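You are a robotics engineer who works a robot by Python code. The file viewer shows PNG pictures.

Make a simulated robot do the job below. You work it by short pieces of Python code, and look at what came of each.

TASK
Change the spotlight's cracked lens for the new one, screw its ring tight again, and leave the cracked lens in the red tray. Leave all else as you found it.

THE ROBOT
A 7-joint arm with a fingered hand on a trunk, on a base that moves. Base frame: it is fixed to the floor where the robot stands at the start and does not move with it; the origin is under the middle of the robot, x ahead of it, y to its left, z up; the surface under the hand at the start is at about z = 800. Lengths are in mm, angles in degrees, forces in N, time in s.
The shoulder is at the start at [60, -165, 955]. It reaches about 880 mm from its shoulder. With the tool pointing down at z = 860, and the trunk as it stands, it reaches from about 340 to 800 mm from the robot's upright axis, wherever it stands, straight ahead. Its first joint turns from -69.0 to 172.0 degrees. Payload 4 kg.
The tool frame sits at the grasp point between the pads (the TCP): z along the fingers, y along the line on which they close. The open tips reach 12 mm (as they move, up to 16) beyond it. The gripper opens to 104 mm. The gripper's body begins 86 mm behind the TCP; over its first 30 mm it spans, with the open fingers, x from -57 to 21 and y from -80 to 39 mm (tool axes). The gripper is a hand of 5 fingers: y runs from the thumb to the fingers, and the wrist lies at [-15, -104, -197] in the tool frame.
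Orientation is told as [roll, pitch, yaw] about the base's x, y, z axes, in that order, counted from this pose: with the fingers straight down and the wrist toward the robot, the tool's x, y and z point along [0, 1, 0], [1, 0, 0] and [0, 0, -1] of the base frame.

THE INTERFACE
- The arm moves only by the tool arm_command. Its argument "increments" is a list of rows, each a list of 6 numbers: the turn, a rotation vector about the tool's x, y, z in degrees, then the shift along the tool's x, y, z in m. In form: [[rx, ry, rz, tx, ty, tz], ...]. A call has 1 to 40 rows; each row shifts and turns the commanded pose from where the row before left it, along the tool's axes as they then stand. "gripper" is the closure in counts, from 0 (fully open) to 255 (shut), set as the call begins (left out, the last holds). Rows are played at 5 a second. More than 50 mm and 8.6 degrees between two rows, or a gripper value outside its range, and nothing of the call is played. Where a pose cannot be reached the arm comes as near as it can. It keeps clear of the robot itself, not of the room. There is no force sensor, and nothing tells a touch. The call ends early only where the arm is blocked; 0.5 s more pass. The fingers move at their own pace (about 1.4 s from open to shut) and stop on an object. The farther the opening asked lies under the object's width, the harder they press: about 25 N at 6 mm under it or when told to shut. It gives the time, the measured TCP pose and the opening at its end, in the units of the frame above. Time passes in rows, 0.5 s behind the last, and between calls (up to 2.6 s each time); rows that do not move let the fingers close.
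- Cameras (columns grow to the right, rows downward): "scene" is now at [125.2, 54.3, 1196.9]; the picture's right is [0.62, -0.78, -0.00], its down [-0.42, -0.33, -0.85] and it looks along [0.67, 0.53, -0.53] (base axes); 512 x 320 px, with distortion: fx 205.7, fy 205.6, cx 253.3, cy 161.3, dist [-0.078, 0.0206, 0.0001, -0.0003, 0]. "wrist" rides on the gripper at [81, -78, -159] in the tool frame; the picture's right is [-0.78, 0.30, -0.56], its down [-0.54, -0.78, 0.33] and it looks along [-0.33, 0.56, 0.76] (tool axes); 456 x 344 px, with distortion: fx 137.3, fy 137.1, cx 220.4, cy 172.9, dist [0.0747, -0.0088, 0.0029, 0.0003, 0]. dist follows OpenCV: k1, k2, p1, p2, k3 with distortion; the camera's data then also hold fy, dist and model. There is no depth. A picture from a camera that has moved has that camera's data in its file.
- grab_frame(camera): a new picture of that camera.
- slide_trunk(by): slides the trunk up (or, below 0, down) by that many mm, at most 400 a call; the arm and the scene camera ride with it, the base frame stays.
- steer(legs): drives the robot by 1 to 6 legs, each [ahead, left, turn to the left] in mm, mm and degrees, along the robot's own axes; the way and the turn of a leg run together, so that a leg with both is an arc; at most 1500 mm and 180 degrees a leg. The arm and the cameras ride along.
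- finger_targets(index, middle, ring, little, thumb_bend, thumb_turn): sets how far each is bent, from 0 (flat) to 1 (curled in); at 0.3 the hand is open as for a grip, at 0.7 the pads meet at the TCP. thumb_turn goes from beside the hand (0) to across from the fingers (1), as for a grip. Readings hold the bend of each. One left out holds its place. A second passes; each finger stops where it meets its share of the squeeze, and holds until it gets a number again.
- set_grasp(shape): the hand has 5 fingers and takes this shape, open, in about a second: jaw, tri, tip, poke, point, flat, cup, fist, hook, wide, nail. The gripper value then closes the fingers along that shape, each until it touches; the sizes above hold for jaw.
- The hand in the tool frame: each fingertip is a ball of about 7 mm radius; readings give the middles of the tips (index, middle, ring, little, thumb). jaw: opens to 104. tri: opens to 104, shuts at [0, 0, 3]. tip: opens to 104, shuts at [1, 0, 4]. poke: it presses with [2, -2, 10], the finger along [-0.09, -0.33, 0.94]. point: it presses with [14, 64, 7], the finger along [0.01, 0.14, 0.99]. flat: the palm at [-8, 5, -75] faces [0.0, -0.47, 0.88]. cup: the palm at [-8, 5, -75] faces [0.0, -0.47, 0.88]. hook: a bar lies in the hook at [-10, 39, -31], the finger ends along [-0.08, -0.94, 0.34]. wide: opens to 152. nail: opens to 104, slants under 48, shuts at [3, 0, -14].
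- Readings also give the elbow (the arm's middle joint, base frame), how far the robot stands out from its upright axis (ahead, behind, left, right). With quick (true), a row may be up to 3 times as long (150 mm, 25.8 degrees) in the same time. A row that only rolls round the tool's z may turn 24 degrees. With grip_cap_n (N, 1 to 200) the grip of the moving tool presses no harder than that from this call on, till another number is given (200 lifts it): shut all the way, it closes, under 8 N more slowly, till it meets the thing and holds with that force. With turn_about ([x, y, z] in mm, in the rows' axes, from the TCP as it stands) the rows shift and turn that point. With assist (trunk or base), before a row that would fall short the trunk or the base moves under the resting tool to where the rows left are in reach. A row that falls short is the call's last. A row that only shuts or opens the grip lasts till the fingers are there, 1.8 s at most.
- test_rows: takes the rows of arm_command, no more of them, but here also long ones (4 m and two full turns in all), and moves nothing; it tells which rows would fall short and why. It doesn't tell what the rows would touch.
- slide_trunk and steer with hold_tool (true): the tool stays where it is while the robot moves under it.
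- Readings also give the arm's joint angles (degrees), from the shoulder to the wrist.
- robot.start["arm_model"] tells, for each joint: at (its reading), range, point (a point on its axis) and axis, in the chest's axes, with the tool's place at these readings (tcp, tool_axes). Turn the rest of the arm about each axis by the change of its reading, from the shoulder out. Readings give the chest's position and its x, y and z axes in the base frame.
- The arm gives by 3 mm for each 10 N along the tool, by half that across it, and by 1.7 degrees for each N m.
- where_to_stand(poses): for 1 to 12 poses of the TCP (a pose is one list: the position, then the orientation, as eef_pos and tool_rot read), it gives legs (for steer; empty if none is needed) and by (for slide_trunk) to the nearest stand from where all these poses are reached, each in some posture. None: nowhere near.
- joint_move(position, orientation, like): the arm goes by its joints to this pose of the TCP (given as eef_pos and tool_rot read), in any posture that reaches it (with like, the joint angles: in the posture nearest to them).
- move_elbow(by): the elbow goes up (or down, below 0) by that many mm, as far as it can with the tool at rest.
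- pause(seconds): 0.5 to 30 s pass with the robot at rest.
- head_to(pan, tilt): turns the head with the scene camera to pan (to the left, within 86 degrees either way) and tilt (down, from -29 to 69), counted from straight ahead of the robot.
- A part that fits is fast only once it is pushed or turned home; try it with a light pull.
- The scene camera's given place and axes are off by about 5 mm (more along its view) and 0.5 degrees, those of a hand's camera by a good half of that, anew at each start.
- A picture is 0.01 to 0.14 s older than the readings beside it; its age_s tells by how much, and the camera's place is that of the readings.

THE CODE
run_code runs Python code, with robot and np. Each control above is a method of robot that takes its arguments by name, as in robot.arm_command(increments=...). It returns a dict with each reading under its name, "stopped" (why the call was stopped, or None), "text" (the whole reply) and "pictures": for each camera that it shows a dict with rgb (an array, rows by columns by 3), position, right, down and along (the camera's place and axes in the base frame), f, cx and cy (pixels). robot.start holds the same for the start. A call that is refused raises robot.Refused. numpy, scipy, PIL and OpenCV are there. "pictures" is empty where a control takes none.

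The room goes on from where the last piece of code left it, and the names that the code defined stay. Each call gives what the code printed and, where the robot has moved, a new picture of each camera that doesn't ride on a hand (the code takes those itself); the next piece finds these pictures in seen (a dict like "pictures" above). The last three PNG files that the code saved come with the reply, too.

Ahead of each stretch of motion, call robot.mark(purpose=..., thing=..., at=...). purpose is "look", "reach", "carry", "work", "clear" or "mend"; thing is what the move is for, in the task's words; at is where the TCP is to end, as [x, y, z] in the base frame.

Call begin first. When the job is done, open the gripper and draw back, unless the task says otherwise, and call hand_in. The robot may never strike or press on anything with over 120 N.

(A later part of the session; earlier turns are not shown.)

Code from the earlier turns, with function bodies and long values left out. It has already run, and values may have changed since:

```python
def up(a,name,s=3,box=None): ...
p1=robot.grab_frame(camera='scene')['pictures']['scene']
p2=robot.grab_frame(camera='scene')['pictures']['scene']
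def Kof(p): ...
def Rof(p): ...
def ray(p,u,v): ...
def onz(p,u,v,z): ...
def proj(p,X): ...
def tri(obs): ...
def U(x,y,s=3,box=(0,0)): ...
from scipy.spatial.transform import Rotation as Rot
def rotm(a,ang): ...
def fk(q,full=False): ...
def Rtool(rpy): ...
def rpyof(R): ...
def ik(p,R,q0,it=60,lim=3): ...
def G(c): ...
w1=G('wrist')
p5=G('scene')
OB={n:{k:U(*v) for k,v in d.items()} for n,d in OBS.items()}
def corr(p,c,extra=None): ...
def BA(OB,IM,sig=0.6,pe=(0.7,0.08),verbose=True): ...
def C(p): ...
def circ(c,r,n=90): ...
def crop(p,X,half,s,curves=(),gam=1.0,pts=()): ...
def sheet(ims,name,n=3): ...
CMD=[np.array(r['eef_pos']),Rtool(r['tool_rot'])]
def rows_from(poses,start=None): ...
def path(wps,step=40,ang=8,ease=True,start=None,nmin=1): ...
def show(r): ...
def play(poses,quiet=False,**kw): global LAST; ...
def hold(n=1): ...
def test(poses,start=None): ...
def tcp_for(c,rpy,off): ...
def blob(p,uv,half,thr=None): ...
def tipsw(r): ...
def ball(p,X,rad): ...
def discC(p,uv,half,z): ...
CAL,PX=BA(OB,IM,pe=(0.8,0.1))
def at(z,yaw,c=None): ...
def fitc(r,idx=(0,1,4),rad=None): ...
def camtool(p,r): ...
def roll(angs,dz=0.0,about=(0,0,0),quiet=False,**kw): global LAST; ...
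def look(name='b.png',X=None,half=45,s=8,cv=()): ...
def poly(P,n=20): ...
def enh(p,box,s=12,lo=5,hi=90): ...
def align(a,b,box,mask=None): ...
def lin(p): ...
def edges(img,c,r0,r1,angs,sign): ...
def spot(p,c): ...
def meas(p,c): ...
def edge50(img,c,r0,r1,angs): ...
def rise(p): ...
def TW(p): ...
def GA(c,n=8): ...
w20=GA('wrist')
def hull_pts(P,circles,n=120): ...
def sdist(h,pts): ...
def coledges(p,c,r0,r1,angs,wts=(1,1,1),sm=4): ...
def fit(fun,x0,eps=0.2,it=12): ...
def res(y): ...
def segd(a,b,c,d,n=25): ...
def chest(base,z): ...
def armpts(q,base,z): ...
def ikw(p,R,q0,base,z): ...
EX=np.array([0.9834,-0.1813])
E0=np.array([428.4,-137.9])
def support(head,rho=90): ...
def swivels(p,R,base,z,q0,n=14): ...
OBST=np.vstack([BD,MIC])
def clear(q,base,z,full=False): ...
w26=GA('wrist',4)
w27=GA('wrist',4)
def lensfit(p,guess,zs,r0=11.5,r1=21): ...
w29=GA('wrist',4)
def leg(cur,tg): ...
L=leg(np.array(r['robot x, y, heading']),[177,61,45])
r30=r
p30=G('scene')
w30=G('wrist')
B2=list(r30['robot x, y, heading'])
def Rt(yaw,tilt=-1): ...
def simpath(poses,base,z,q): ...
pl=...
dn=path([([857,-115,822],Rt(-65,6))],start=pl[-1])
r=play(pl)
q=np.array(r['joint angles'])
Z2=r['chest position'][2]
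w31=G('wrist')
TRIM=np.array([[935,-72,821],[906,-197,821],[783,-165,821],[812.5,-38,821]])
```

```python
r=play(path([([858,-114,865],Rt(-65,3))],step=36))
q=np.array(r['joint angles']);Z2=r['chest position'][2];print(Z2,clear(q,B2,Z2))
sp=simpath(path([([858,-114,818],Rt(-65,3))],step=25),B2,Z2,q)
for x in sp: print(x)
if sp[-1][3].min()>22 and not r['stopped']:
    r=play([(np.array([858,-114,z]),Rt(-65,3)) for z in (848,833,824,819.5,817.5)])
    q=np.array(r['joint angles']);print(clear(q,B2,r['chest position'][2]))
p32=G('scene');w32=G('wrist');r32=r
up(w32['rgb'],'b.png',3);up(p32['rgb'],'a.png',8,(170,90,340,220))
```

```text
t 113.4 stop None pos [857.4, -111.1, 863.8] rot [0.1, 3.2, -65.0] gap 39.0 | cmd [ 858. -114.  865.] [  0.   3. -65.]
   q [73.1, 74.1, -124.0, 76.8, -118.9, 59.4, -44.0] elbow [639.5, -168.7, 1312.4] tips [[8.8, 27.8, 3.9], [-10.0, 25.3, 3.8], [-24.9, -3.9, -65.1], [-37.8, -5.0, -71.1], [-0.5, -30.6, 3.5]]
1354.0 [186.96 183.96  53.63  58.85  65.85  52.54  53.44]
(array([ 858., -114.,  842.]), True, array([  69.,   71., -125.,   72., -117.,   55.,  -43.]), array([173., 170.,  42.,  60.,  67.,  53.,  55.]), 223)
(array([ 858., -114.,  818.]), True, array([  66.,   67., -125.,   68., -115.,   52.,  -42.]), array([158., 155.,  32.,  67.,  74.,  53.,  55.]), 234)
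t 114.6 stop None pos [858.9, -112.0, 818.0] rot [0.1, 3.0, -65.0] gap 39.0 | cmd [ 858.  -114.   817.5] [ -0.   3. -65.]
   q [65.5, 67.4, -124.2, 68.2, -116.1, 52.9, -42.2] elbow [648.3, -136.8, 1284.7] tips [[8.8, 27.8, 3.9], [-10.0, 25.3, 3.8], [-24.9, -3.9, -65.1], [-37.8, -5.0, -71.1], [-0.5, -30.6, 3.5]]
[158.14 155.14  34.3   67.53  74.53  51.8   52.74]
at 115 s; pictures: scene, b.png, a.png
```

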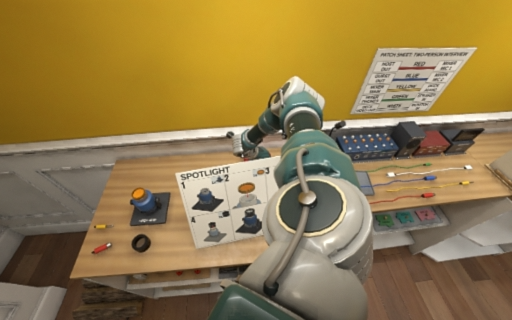

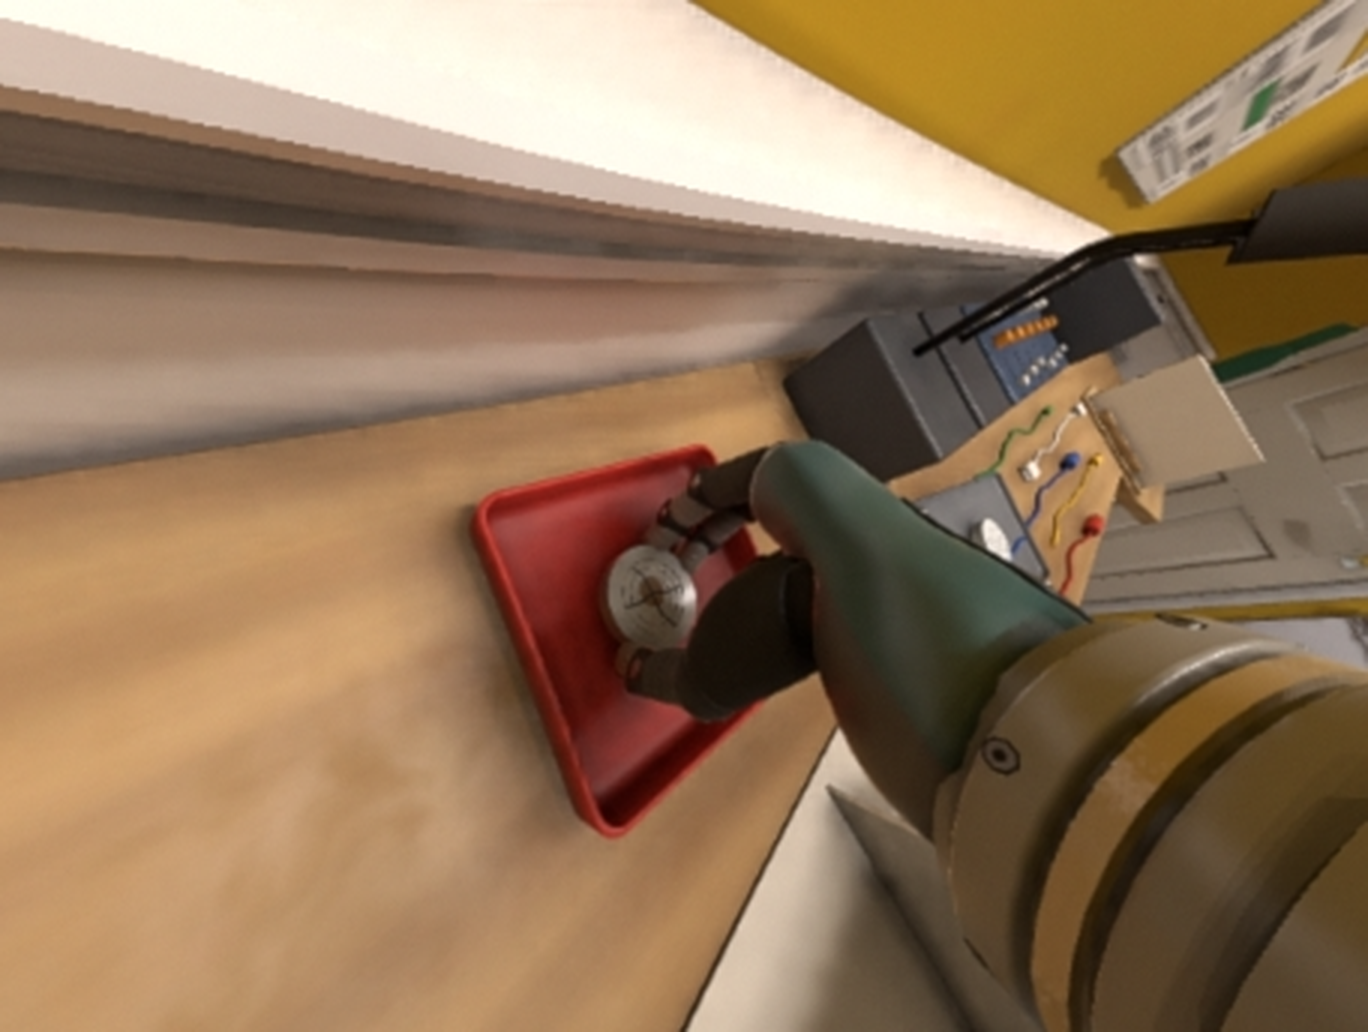

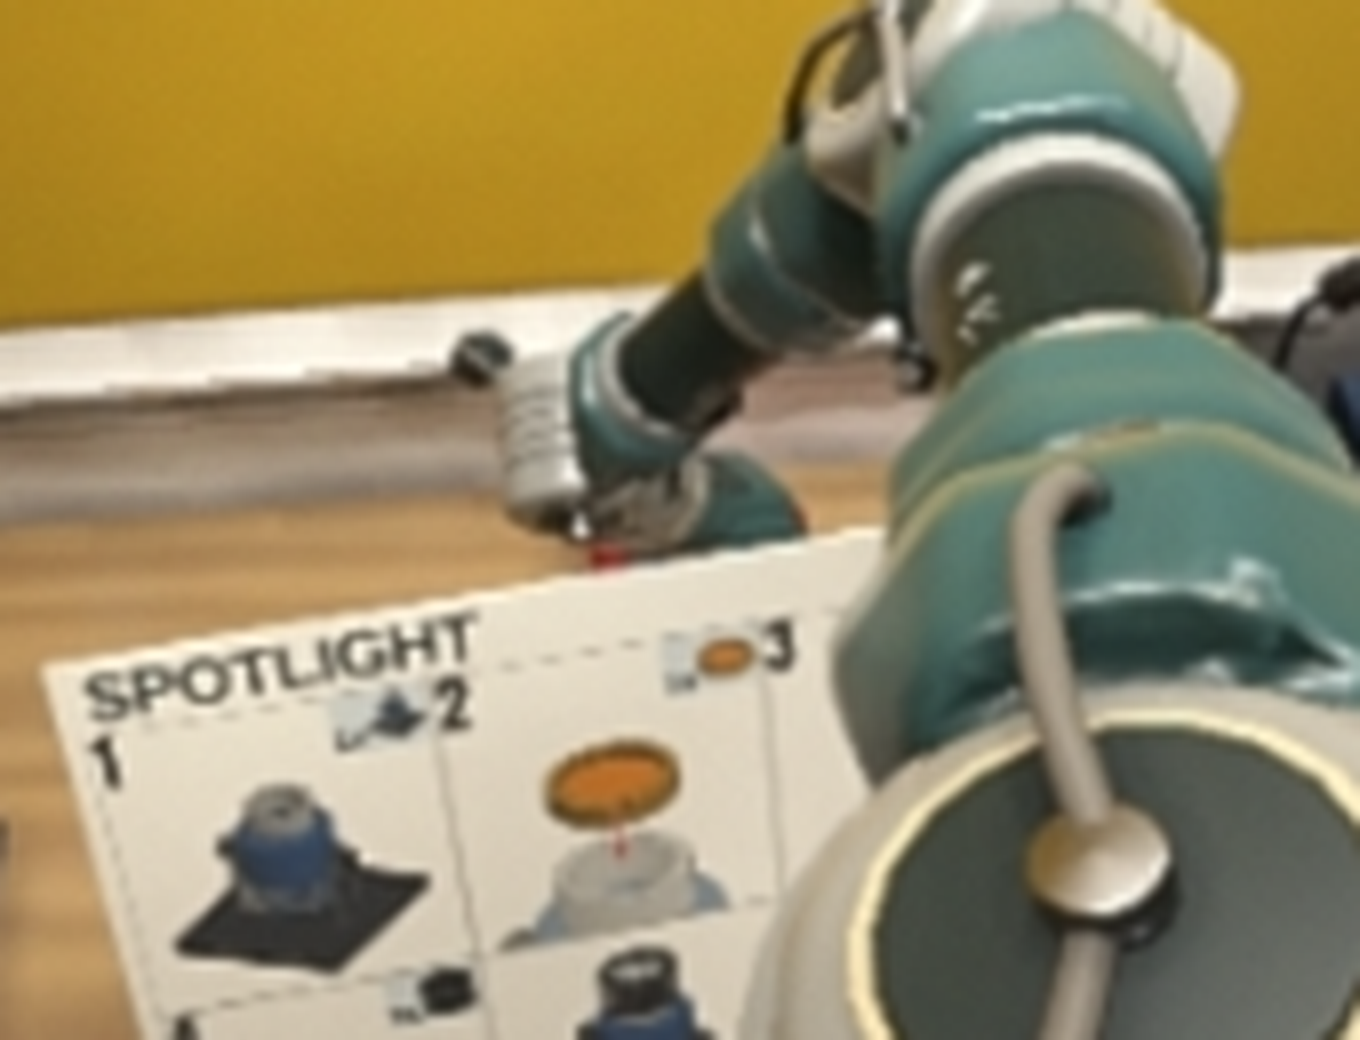

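```python
robot.mark(purpose="clear", thing="cracked lens", at=[858,-114,1000])
r=play(hold(2),gripper=98)
w33=G('wrist')
print('lead',tri([(C(p1),*U(475,519,7,(290,100))),(C(p2),*U(462,518)),(C(p5),*U(1308,462))]))
print('lead2',onz(C(p1),*U(600,535,7,(290,100)),808),onz(C(p1),*U(700,542,7,(290,100)),808))
print('newlens',tri([(C(p1),*OB['lens']['p1']),(C(p2),*OB['lens']['p2']),(C(p5),*OB['lens']['p5']),(C(w1),*OB['lens']['w1']),(C(w20),*U(833,318))]))
YN=-25
pl=path([([858,-114,900],Rt(-65,3)),([850,-125,1040],Rt(-62,2)),([780,-230,1120],Rt(-50,0)),([685,-385,1085],Rt(-35)),([662,-460,960],Rt(YN)),([663,-463,870],Rt(YN))],step=42)
for x in simpath(pl,B2,1354,np.array(r['joint angles'])): print(x)
t=test(pl+[(np.array([663,-463,815.]),Rt(YN))])
sheet([crop(w33,[857,-115,815],60,7,[],0.8)[0]],'a.png')
```

```text
t 116.5 stop None pos [858.9, -112.5, 818.2] rot [0.0, 2.8, -65.0] gap 67.0 | cmd [ 858.  -114.   817.5] [ -0.   3. -65.]
   q [65.5, 67.3, -124.3, 68.0, -116.2, 53.1, -42.1] elbow [646.7, -136.1, 1286.2] tips [[9.2, 39.3, 3.6], [-7.7, 43.1, 3.9], [-25.3, -6.3, -55.7], [-36.1, -7.3, -63.1], [0.1, -39.7, 2.9]]
lead (array([ 637.78, -459.64,  814.07]), [array([-0.59,  0.05]), array([ 0.37, -0.65]), array([-0.08,  0.3 ])])
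lead2 [ 621.98 -522.68  808.  ] [ 607.66 -568.72  808.  ]
newlens (array([ 664.84, -464.3 ,  817.4 ]), [array([0.07, 0.21]), array([ 0.02, -0.02]), array([0.13, 0.3 ]), array([ 0.19, -0.41]), array([0.11, 0.07])])
(array([ 858., -114.,  840.]), True, array([  68.,   71., -124.,   72., -117.,   55.,  -43.]), array([171., 168.,  41.,  61.,  68.,  53.,  55.]), 224)
(array([ 858., -114.,  880.]), True, array([  74.,   76., -123.,   79., -119.,   61.,  -45.]), array([193., 190.,  58.,  59.,  66.,  53.,  55.]), 204)
(array([ 858., -114.,  921.]), True, array([  80.,   82., -122.,   85., -121.,   67.,  -49.]), array([210., 207.,  78.,  70.,  77.,  54.,  55.]), 183)
(array([ 856., -116.,  965.]), True, array([  86.,   87., -119.,   90., -123.,   74.,  -53.]), array([223., 220., 103.,  93.,  81.,  58.,  56.]), 160)
(array([ 854., -120., 1007.]), True, array([  90.,   92., -116.,   95., -125.,   81.,  -58.]), array([232., 229., 131., 121.,  84.,  62.,  57.]), 139)
(array([ 850., -125., 1041.]), True, array([  93.,   95., -112.,   98., -126.,   86.,  -62.]), array([239., 236., 140., 130.,  87.,  67.,  59.]), 127)
(array([ 839., -141., 1070.]), True, array([  95.,  101., -109.,  103., -128.,   89.,  -69.]), array([250., 247., 153., 143.,  96.,  82.,  66.]), 114)
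(array([ 818., -172., 1097.]), True, array([  96.,  109., -105.,  109., -130.,   90.,  -77.]), array([270., 267., 173., 163., 111., 104.,  79.]), 98)
(array([ 795., -207., 1116.]), True, array([  96.,  118., -101.,  113., -131.,   89.,  -85.]), array([298., 295., 194., 184., 126., 128.,  94.]), 82)
(array([ 773., -240., 1120.]), True, array([  95.,  126.,  -99.,  116., -132.,   85.,  -92.]), array([326., 325., 205., 195., 120., 150., 107.]), 67)
(array([ 750., -275., 1116.]), True, array([  95.,  133.,  -99.,  117., -132.,   78., -100.]), array([353., 358., 201., 191., 116., 173., 101.]), 60)
(array([ 726., -312., 1110.]), True, array([  94.,  141.,  -99.,  117., -131.,   71., -108.]), array([377., 391., 199., 189., 121., 171.,  98.]), 69)
(array([ 704., -347., 1100.]), True, array([  77.,  144., -101.,  115., -127.,   51., -106.]), array([389., 450., 204., 194., 134., 164., 104.]), 91)
(array([ 688., -378., 1088.]), True, array([  62.,  144., -106.,  111., -127.,   33., -101.]), array([389., 480., 212., 202., 151., 157.,  96.]), 102)
(array([ 678., -404., 1070.]), True, array([  63.,  144., -111.,  107., -126.,   25., -106.]), array([389., 478., 217., 207., 161., 150.,  83.]), 92)
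(array([ 670., -431., 1037.]), True, array([  66.,  142., -118.,  100., -127.,   17., -109.]), array([389., 461., 216., 206., 141., 138.,  71.]), 87)
(array([ 664., -451.,  997.]), True, array([  71.,  139., -126.,   93., -130.,   11., -111.]), array([389., 437., 214., 204., 125., 130.,  70.]), 95)
(array([ 662., -460.,  957.]), True, array([  78.,  136., -133.,   86., -132.,    7., -113.]), array([388., 410., 210., 200., 115., 123.,  73.]), 112)
(array([ 662., -462.,  918.]), True, array([  87.,  136., -138.,   81., -135.,    7., -114.]), array([372., 385., 201., 191., 112., 117.,  83.]), 134)
(array([ 663., -463.,  887.]), True, array([  94.,  135., -143.,   77., -137.,    6., -115.]), array([357., 364., 195., 185., 116., 113.,  98.]), 155)
(array([ 663., -463.,  870.]), True, array([ 100.,  137., -144.,   74., -128.,    7., -129.]), array([350., 354., 191., 181., 120., 112., 108.]), 168)
every row is in reach
fingertips at the last pose, as now bent (base frame): [[704.0, -471.0, 810.0], [699.0, -488.0, 810.0], [647.0, -482.0, 869.0], [641.0, -492.0, 876.0], [627.0, -445.0, 809.0]]
at 117 s; pictures: scene, a.png
```

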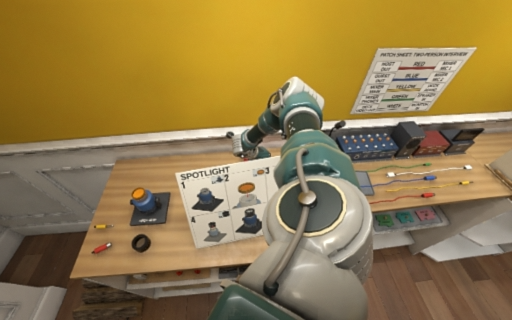

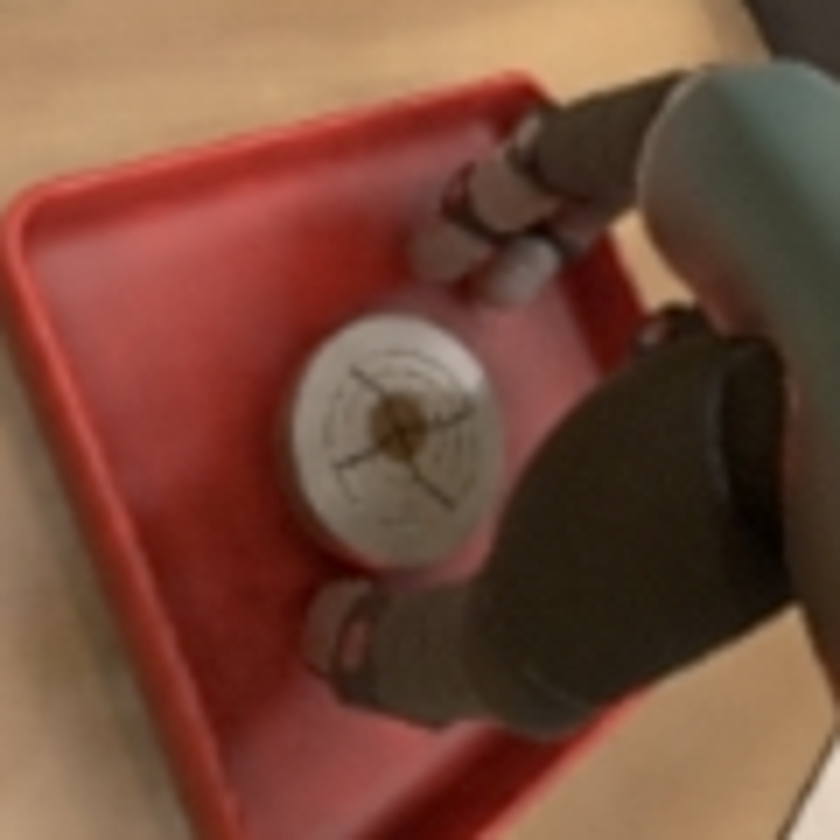

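```python
YN=-65
robot.mark(purpose="reach", thing="new lens", at=[665,-464,816])
pl=path([([858,-114,900],Rt(-65,3)),([850,-125,1040],Rt(-65,2)),([785,-235,1118],Rt(-65,0)),([695,-400,1085],Rt(-65)),([666,-462,960],Rt(YN)),([665,-464,855],Rt(YN))],step=42)
sp=simpath(pl,B2,1354,np.array(r['joint angles']));print(min(x[3].min() for x in sp),min(x[4] for x in sp),all(x[1] for x in sp),sp[-1])
t=test(pl+[(np.array([665,-464,815.]),Rt(YN))])
if 'every row is in reach' in t and min(x[3].min() for x in sp)>30:
    r=play(pl,gripper=85);r34=r
    w34=GA('wrist',4);p34=G('scene')
    up(w34['rgb'],'b.png',3)
    sheet([crop(w34,[665,-464,815],30,15,[],0.9)[0],crop(w34,[665,-464,815],30,15,[circ([665,-464,815],24),circ([665,-464,806],24)],0.9)[0]],'a.png')
```

```text
41.0 70 True (array([ 665., -464.,  855.]), True, array([ 114.,  140., -139.,   78., -152.,   45.,  -87.]), array([325., 324., 118., 108., 115.,  84., 138.]), 178)
every row is in reach
fingertips at the last pose, as now bent (base frame): [[691.0, -495.0, 810.0], [677.0, -505.0, 810.0], [640.0, -467.0, 869.0], [630.0, -471.0, 876.0], [649.0, -427.0, 810.0]]
t 121.8 stop None pos [665.9, -461.7, 853.2] rot [0.1, -0.9, -64.8] gap 69.5 | cmd [ 665. -464.  855.] [ -0.  -1. -65.]
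   q [106.5, 132.5, -146.2, 78.4, -150.6, 41.5, -73.5] elbow [378.7, -343.1, 1276.2] tips [[8.5, 41.1, 4.5], [-8.5, 41.1, 4.4], [-25.0, -6.4, -56.0], [-37.0, -7.5, -61.7], [0.6, -43.4, 3.3]]
at 122 s; pictures: scene, b.png, a.png
```

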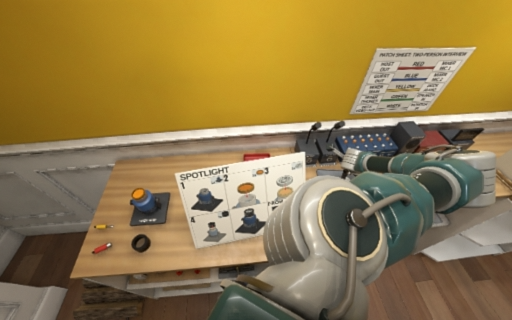

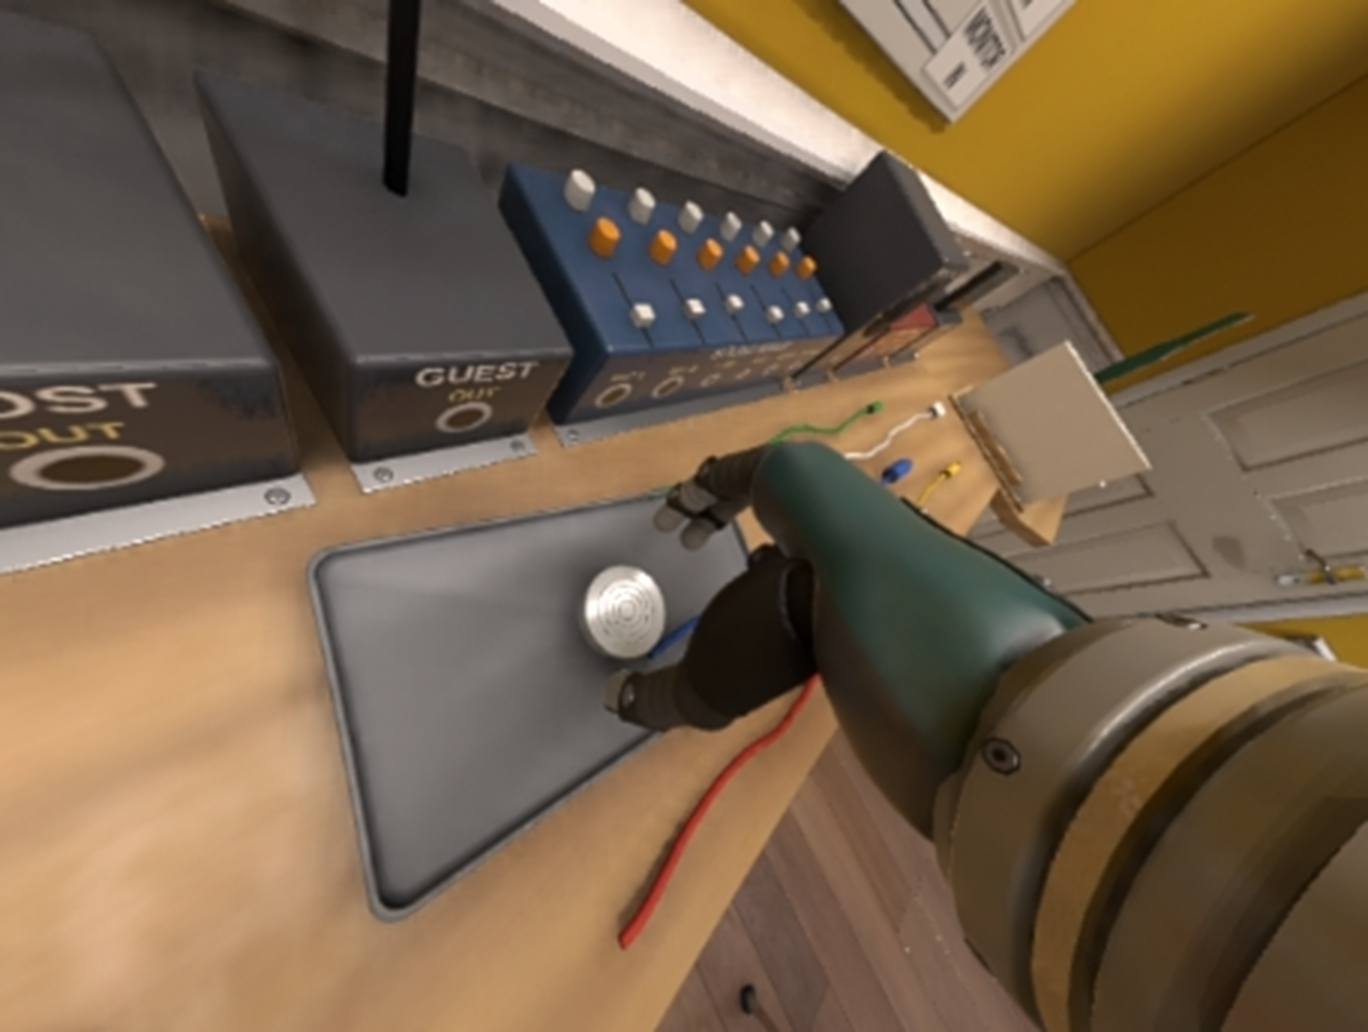

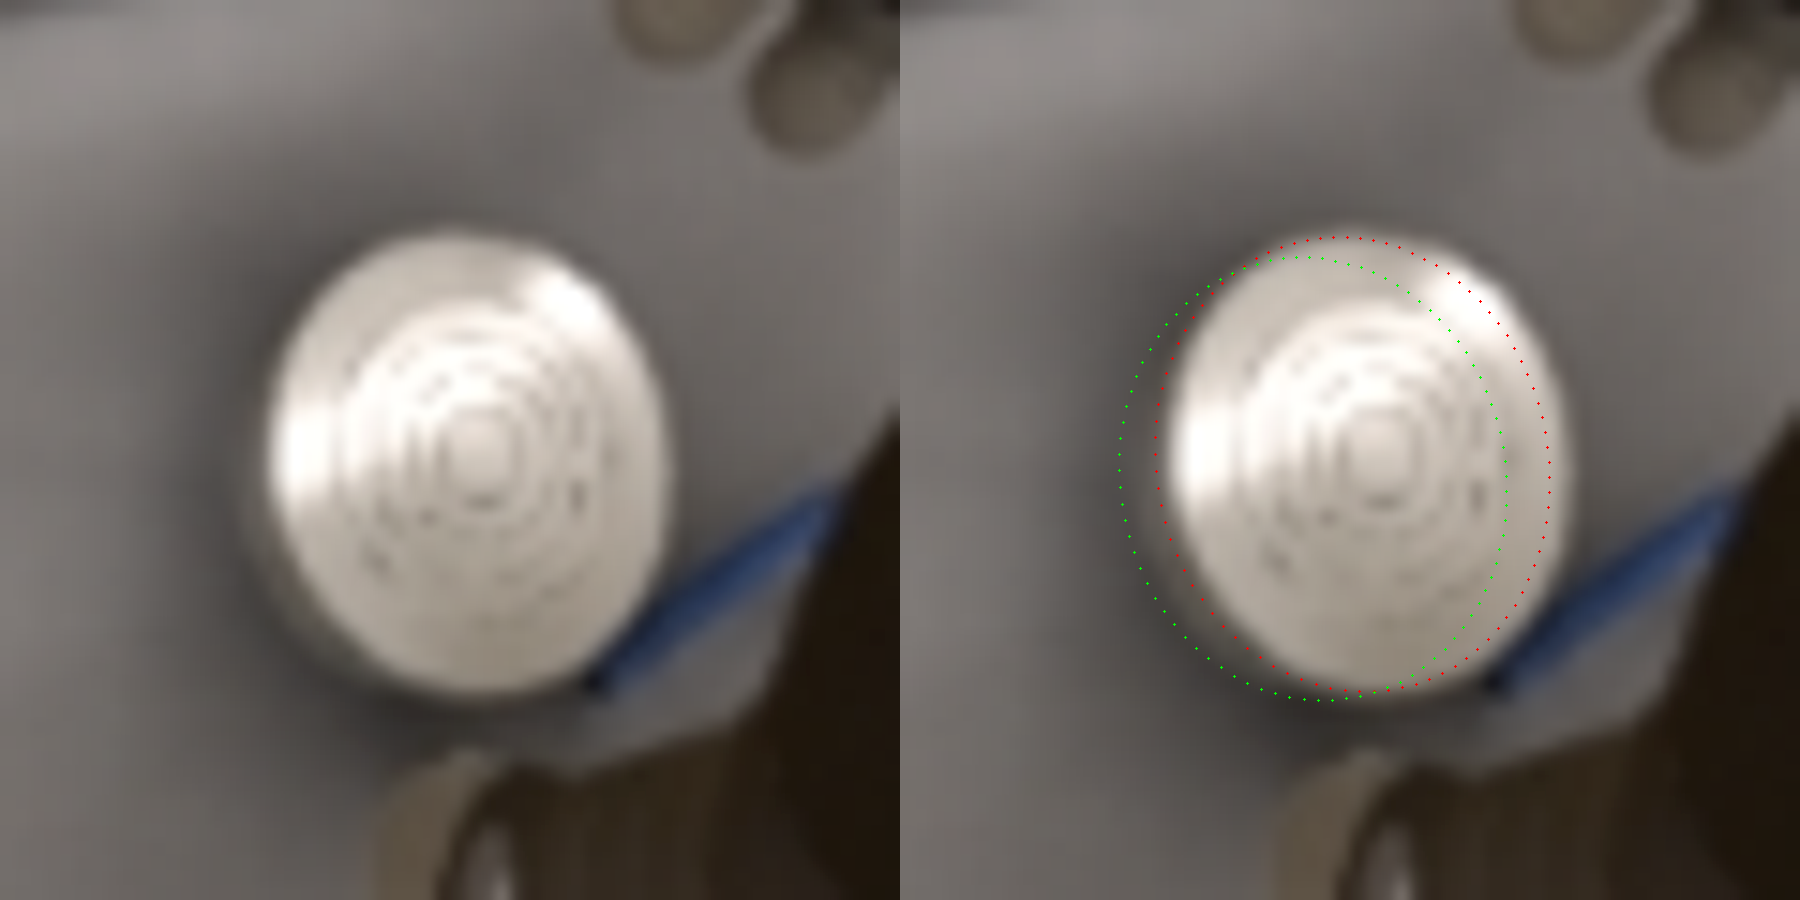

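```python
def brightfit(p,guess,zs,r0=10,r1=20,angs=None):
    P=C(TW(p));c=proj(P,guess)[0];a=p['rgb'].astype(float).mean(2)
    E=edges(a,c,r0,r1,np.radians(np.linspace(0,360,48,endpoint=False) if angs is None else angs),-1);out={}
    for zt in zs:
        x,e=fit(lambda x:sdist(hull_pts(P,[([x[0],x[1],zt],x[2])]),E),[guess[0],guess[1],24]);print(zt,x,round(e,2));out[zt]=x
    return out
o=brightfit(w34,[-3,1,38],(35,37,39,41))
x=o[38+1];tl=np.array([x[0],x[1],39.]);Lw=CMD[0]+CMD[1]@tl;print('cmd frame',Lw,'read frame',np.array(r34['eef_pos'])+Rtool(r34['tool_rot'])@tl)
```

```text
35 [-3.39  1.25 24.08] 0.09
37 [-4.25  2.08 24.33] 0.09
39 [-5.11  2.91 24.57] 0.09
41 [-5.97  3.74 24.82] 0.09
cmd frame [ 661.88 -469.41  816.06] read frame [ 662.84 -467.03  814.24]
at 122 s; pictures: none, as the robot has not moved
```

```python
Lw=CMD[0]+CMD[1]@np.array([-4.9,2.3,38.]);print(Lw)
r=play([(np.array([CMD[0][0]*(1-s)+Lw[0]*s,CMD[0][1]*(1-s)+Lw[1]*s,z]),Rt(YN)) for s,z in ((.5,845),(.9,832),(1,823),(1,817.5),(1,814.5))],gripper=95)
w35=GA('wrist',4);r35=r;print(tipsw(r)[[0,1,4]])
o=brightfit(w35,[0,0,1],(-1,1,3),12,22,angs=np.r_[np.linspace(-100,10,16),np.linspace(70,250,26)])
sheet([crop(TW(w35),[0,0,5],30,15,[],0.9)[0],crop(TW(w27),[0,0,5],30,15,[],0.7)[0]],'a.png')
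```

```text
[ 661.81 -468.76  817.05]
t 123.3 stop None pos [662.3, -468.1, 815.1] rot [0.1, -0.4, -64.9] gap 64.9 | cmd [ 661.81 -468.76  814.5 ] [ -0.  -1. -65.]
   q [119.4, 138.6, -146.0, 70.5, -154.2, 40.9, -84.7] elbow [359.6, -326.3, 1223.7] tips [[8.9, 40.5, 3.5], [-8.4, 40.1, 4.0], [-24.1, -6.7, -54.7], [-35.7, -8.5, -61.3], [-1.7, -39.7, 3.0]]
[[ 687.56 -501.02  811.9 ]
 [ 671.72 -508.    811.37]
 [ 643.93 -432.89  811.82]]
-1 [ 2.66 -1.27 24.34] 0.08
1 [ 1.68 -0.28 24.65] 0.08
3 [ 0.7   0.7  24.95] 0.08
at 123 s; pictures: scene, a.png
```

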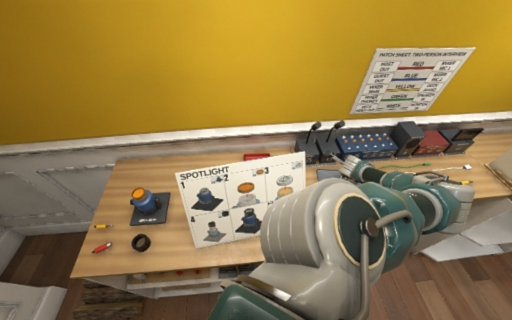

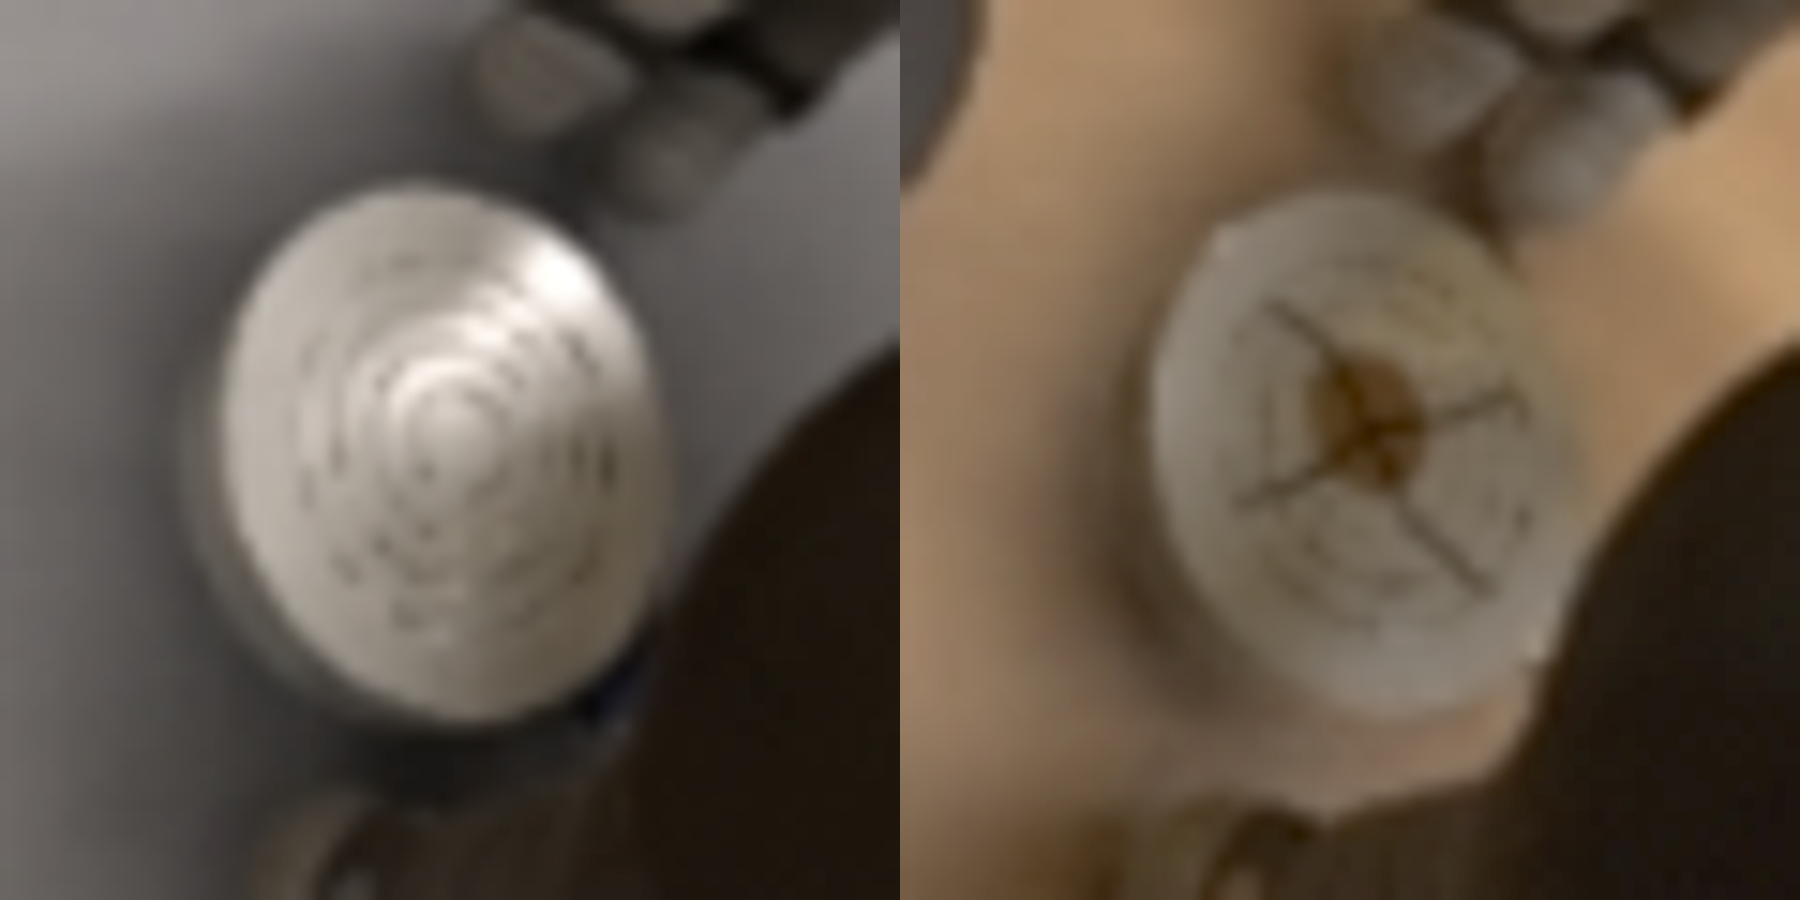

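```python
c1=CMD[0]+CMD[1]@[1.2,-0.3,0];c1[2]+=0.7
r=play([(c1,Rt(YN))]*7,gripper=255,grip_cap_n=10);print(fitc(r))
w36=GA('wrist',3);r36=r
robot.mark(purpose="carry", thing="new lens", at=[765,368,942])
r=play([(c1+[0,0,dz],Rt(YN)) for dz in (2,5,10,18,30)])
w37=GA('wrist',4);r37=r;print(fitc(r))
an=np.r_[np.linspace(-25,10,8),np.linspace(135,255,26)]
brightfit(w36,[0,0,1],(1,),12,22,angs=an);brightfit(w37,[0,0,1],(1,),12,22,angs=an)
sheet([crop(TW(w36),[0,0,5],30,15,[],0.9)[0],crop(TW(w37),[0,0,5],30,15,[],0.9)[0]],'a.png')
```

```text
t 125.2 stop None pos [664.8, -466.7, 816.6] rot [0.1, -0.5, -64.9] gap 40.0 | cmd [ 662.77 -467.98  815.19] [ -0.  -1. -65.]
   q [119.5, 138.5, -146.0, 70.5, -154.3, 41.1, -84.6] elbow [359.6, -326.3, 1223.7] tips [[8.8, 22.3, 4.3], [-9.0, 21.2, 3.8], [-25.7, -7.0, -56.3], [-35.8, -8.2, -62.5], [-1.0, -35.5, 2.9]]
(array([ 663.66, -460.4 ,   29.41]), array([812.51, 812.97, 813.39]))
t 126.8 stop None pos [663.5, -467.8, 843.4] rot [0.2, -0.8, -64.8] gap 37.5 | cmd [ 662.77 -467.98  845.19] [ -0.  -1. -65.]
   q [113.6, 138.4, -142.2, 76.4, -152.7, 43.6, -83.6] elbow [353.1, -336.0, 1243.2] tips [[8.8, 22.3, 4.3], [-10.1, 20.7, 3.7], [-24.9, -4.3, -66.0], [-37.4, -5.7, -71.5], [-1.3, -35.5, 3.3]]
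(array([ 662.42, -461.47,   29.42]), array([839.44, 839.95, 839.6 ]))
1 [-1.27 -5.02 25.33] 0.08
1 [-1.05 -4.6  25.31] 0.19
at 127 s; pictures: scene, a.png
```

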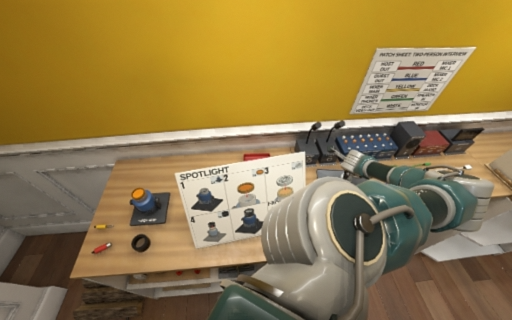

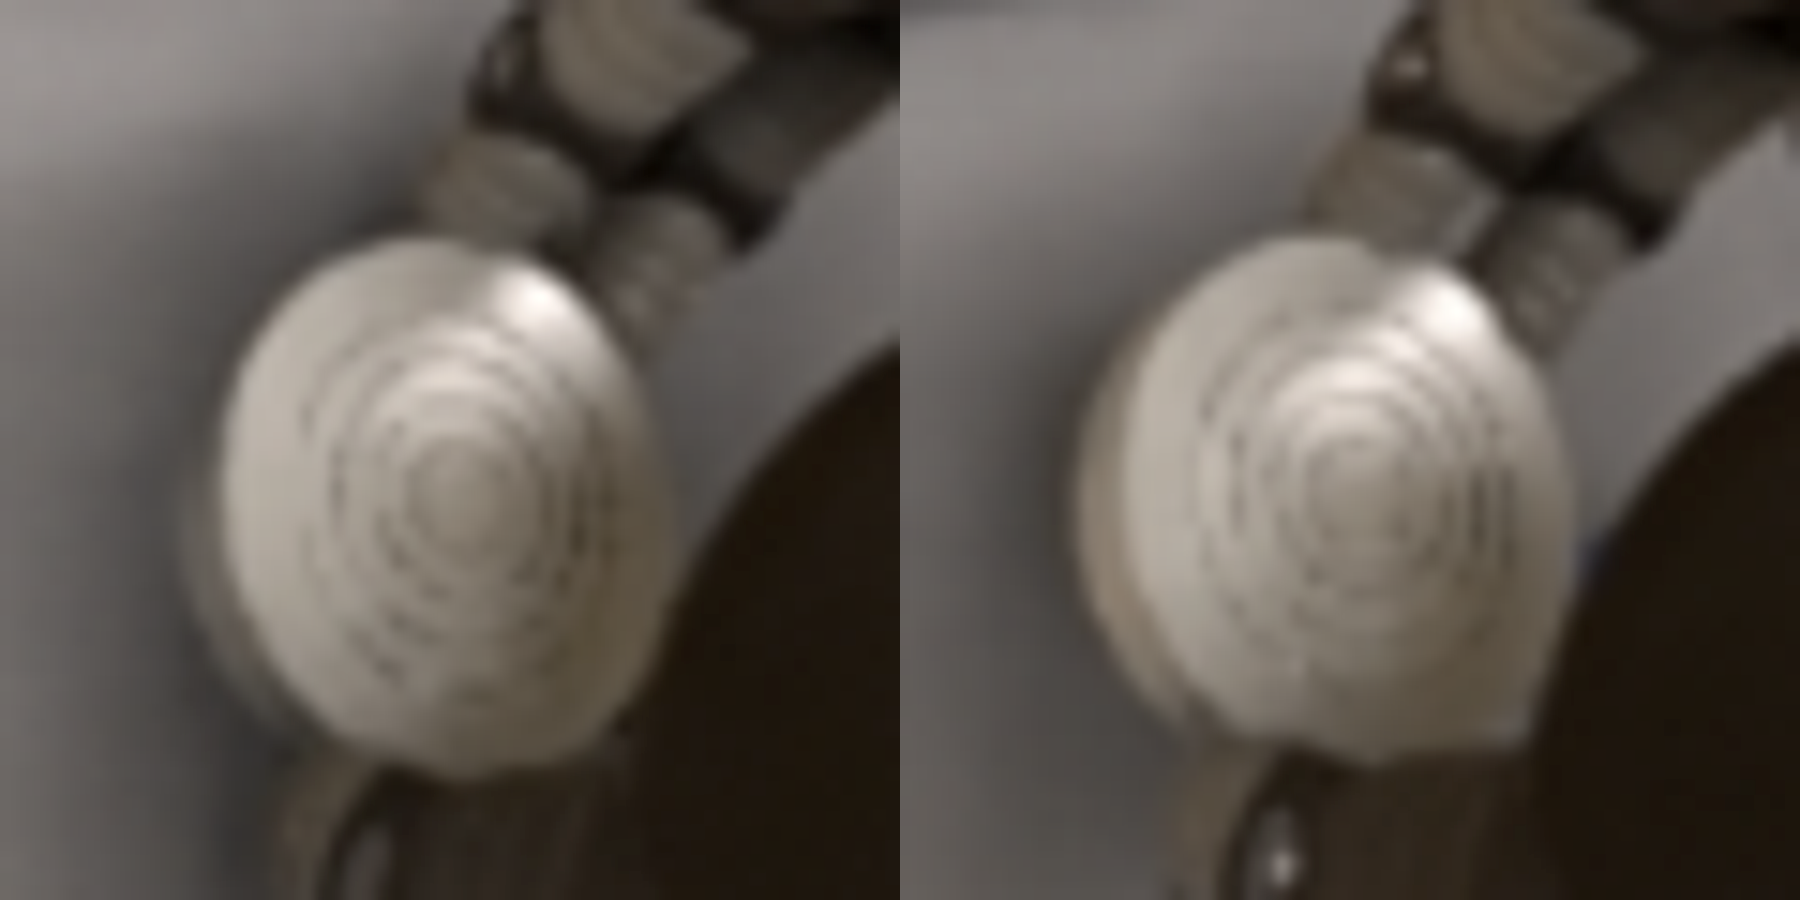

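```python
pl=path([([660,-455,960],Rt(-65)),([650,-380,1090],Rt(-66)),([650,-240,1135],Rt(-68))],step=40)
sp=simpath(pl,B2,1354,np.array(r['joint angles']));print(min(x[3].min() for x in sp),min(x[4] for x in sp),all(x[1] for x in sp),sp[-1])
t=test(pl)
if 'every row is in reach' in t:
    r=play(pl)
    L=leg(np.array(r['robot x, y, heading']),[225,455,-10.4]);print(L)
    r=robot.steer(legs=[L],hold_tool=True);print(r['text'])
    CMD[0],CMD[1]=np.array(r['eef_pos']),Rtool(r['tool_rot'])
    r=robot.head_to(pan=-8,tilt=48);r38=r
    p38=G('scene');w38=G('wrist');up(w38['rgb'],'a.png',3)
```

```text
83.0 32 True (array([ 650., -240., 1135.]), True, array([  58.,  137.,  -85.,  136., -121.,   80.,  -56.]), array([389., 457., 233., 223., 127., 196.,  83.]), 32)
every row is in reach
fingertips at the last pose, as now bent (base frame): [[667.0, -257.0, 1130.0], [650.0, -262.0, 1130.0], [625.0, -244.0, 1200.0], [613.0, -247.0, 1205.0], [636.0, -208.0, 1130.0]]
t 129.9 stop None pos [650.8, -239.0, 1133.5] rot [0.1, -0.6, -67.6] gap 37.2 | cmd [ 650. -240. 1135.] [  0.  -1. -68.]
   q [54.3, 137.0, -83.2, 136.0, -120.1, 78.0, -54.0] elbow [383.1, -319.6, 1492.4] tips [[8.8, 22.3, 4.3], [-10.1, 20.7, 3.7], [-24.9, -4.3, -66.0], [-37.4, -5.7, -71.5], [-2.6, -33.8, 2.9]]
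[166.18303109425182, 379.63001827739646, -56.0]
clock: 138.6
eef_pos: [665.4, -223.8, 1133.5]
tool_rot: [-0.1, -1.0, -66.0]
finger_gap: 37.2
shape: tri
bend: [0.58, 0.59, 1.0, 1.0, 0.53, 1.0]
fingertips: [[8.8, 22.3, 4.3], [-10.1, 20.7, 3.7], [-24.9, -4.3, -66.0], [-37.4, -5.7, -71.5], [-0.7, -33.1, 2.3]]
joint angles: [61.1, 75.1, -56.6, 76.1, -130.9, 72.7, -119.8]
elbow: [296.4, -50.6, 1316.2]
trunk travel left (down, up): [-851.0, 59.0]
robot x, y, heading: [214.2, 457.9, -8.6]
stands out: [591.0, 240.0, 240.0, 664.0]
chest position: [215.2, 451.7, 1356.8]
chest axes: [[0.9888, -0.1494, -0.0022], [0.1495, 0.9888, 0.0042], [0.0015, -0.0045, 1.0]]
head pan, tilt: [-62.0, 49.9]
at 140 s; pictures: scene, a.png
```

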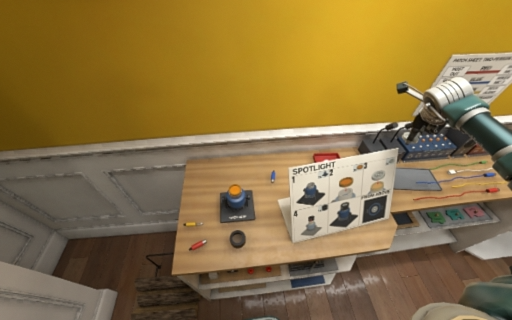

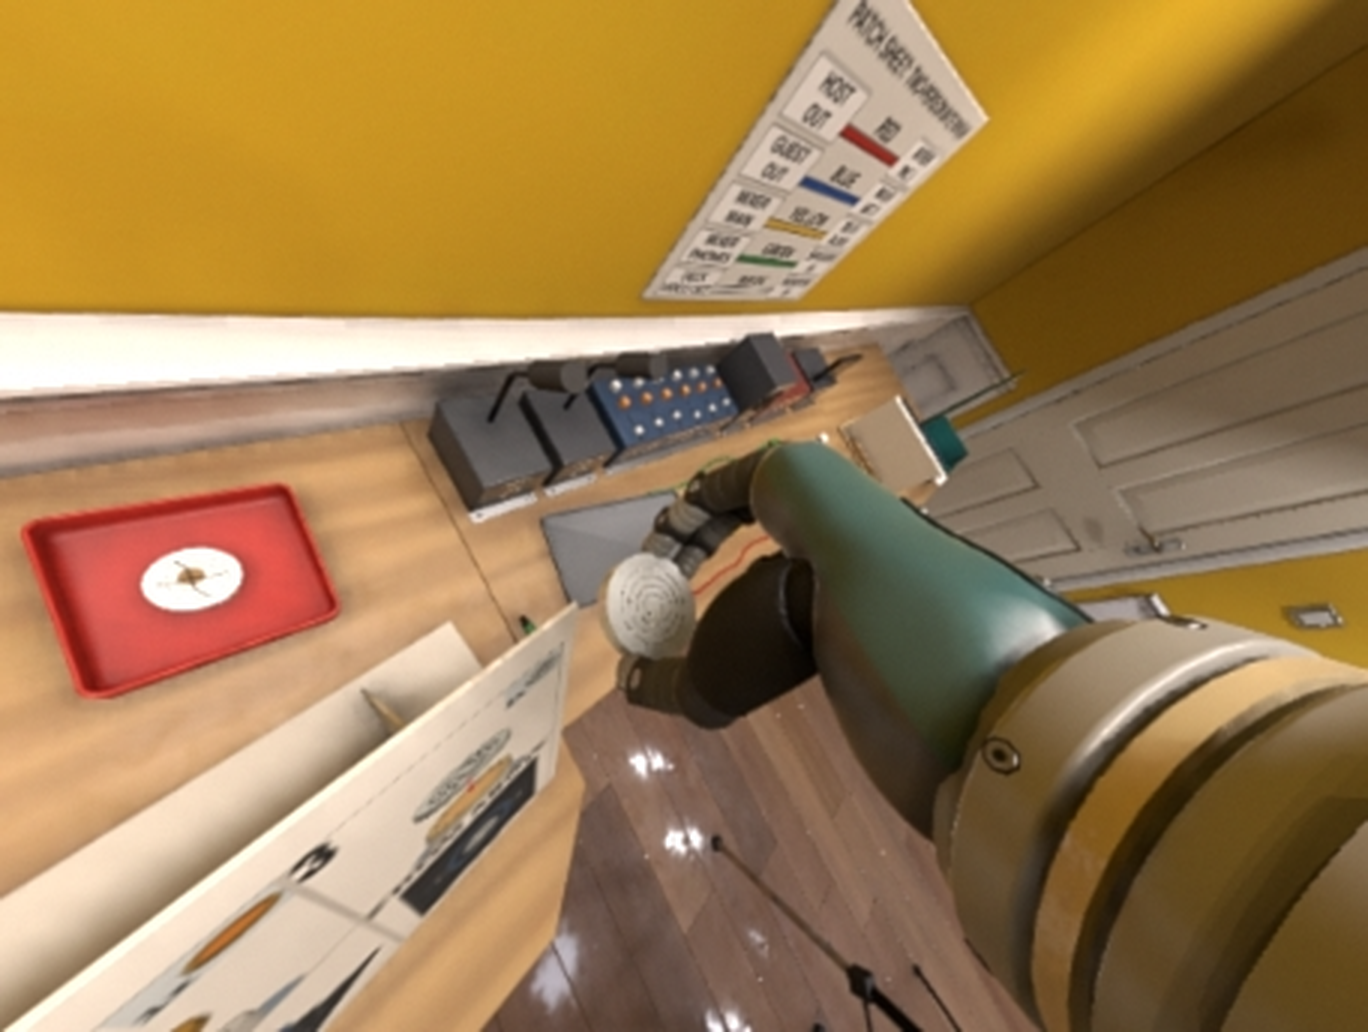

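```python
w38=GA('wrist',4)
sheet([crop(TW(w37),[0,0,5],30,15,[],0.9)[0],crop(TW(w38),[0,0,5],30,15,[],0.9)[0]],'a.png')
ax=[764.7,368.3]
cv=[circ(ax+[932],24),circ(ax+[923],24),circ(ax+[923],25),circ(ax+[903],25)]
sheet([crop(w26,ax+[920],36,12,cv,0.9)[0],crop(w29,ax+[920],36,12,cv,0.9)[0]],'b.png')
sheet([crop(w26,ax+[920],36,12,[],0.9)[0],crop(w29,ax+[920],36,12,[],0.9)[0]],'c.png')
```

```text
at 140 s; pictures: a.png, b.png, c.png
```

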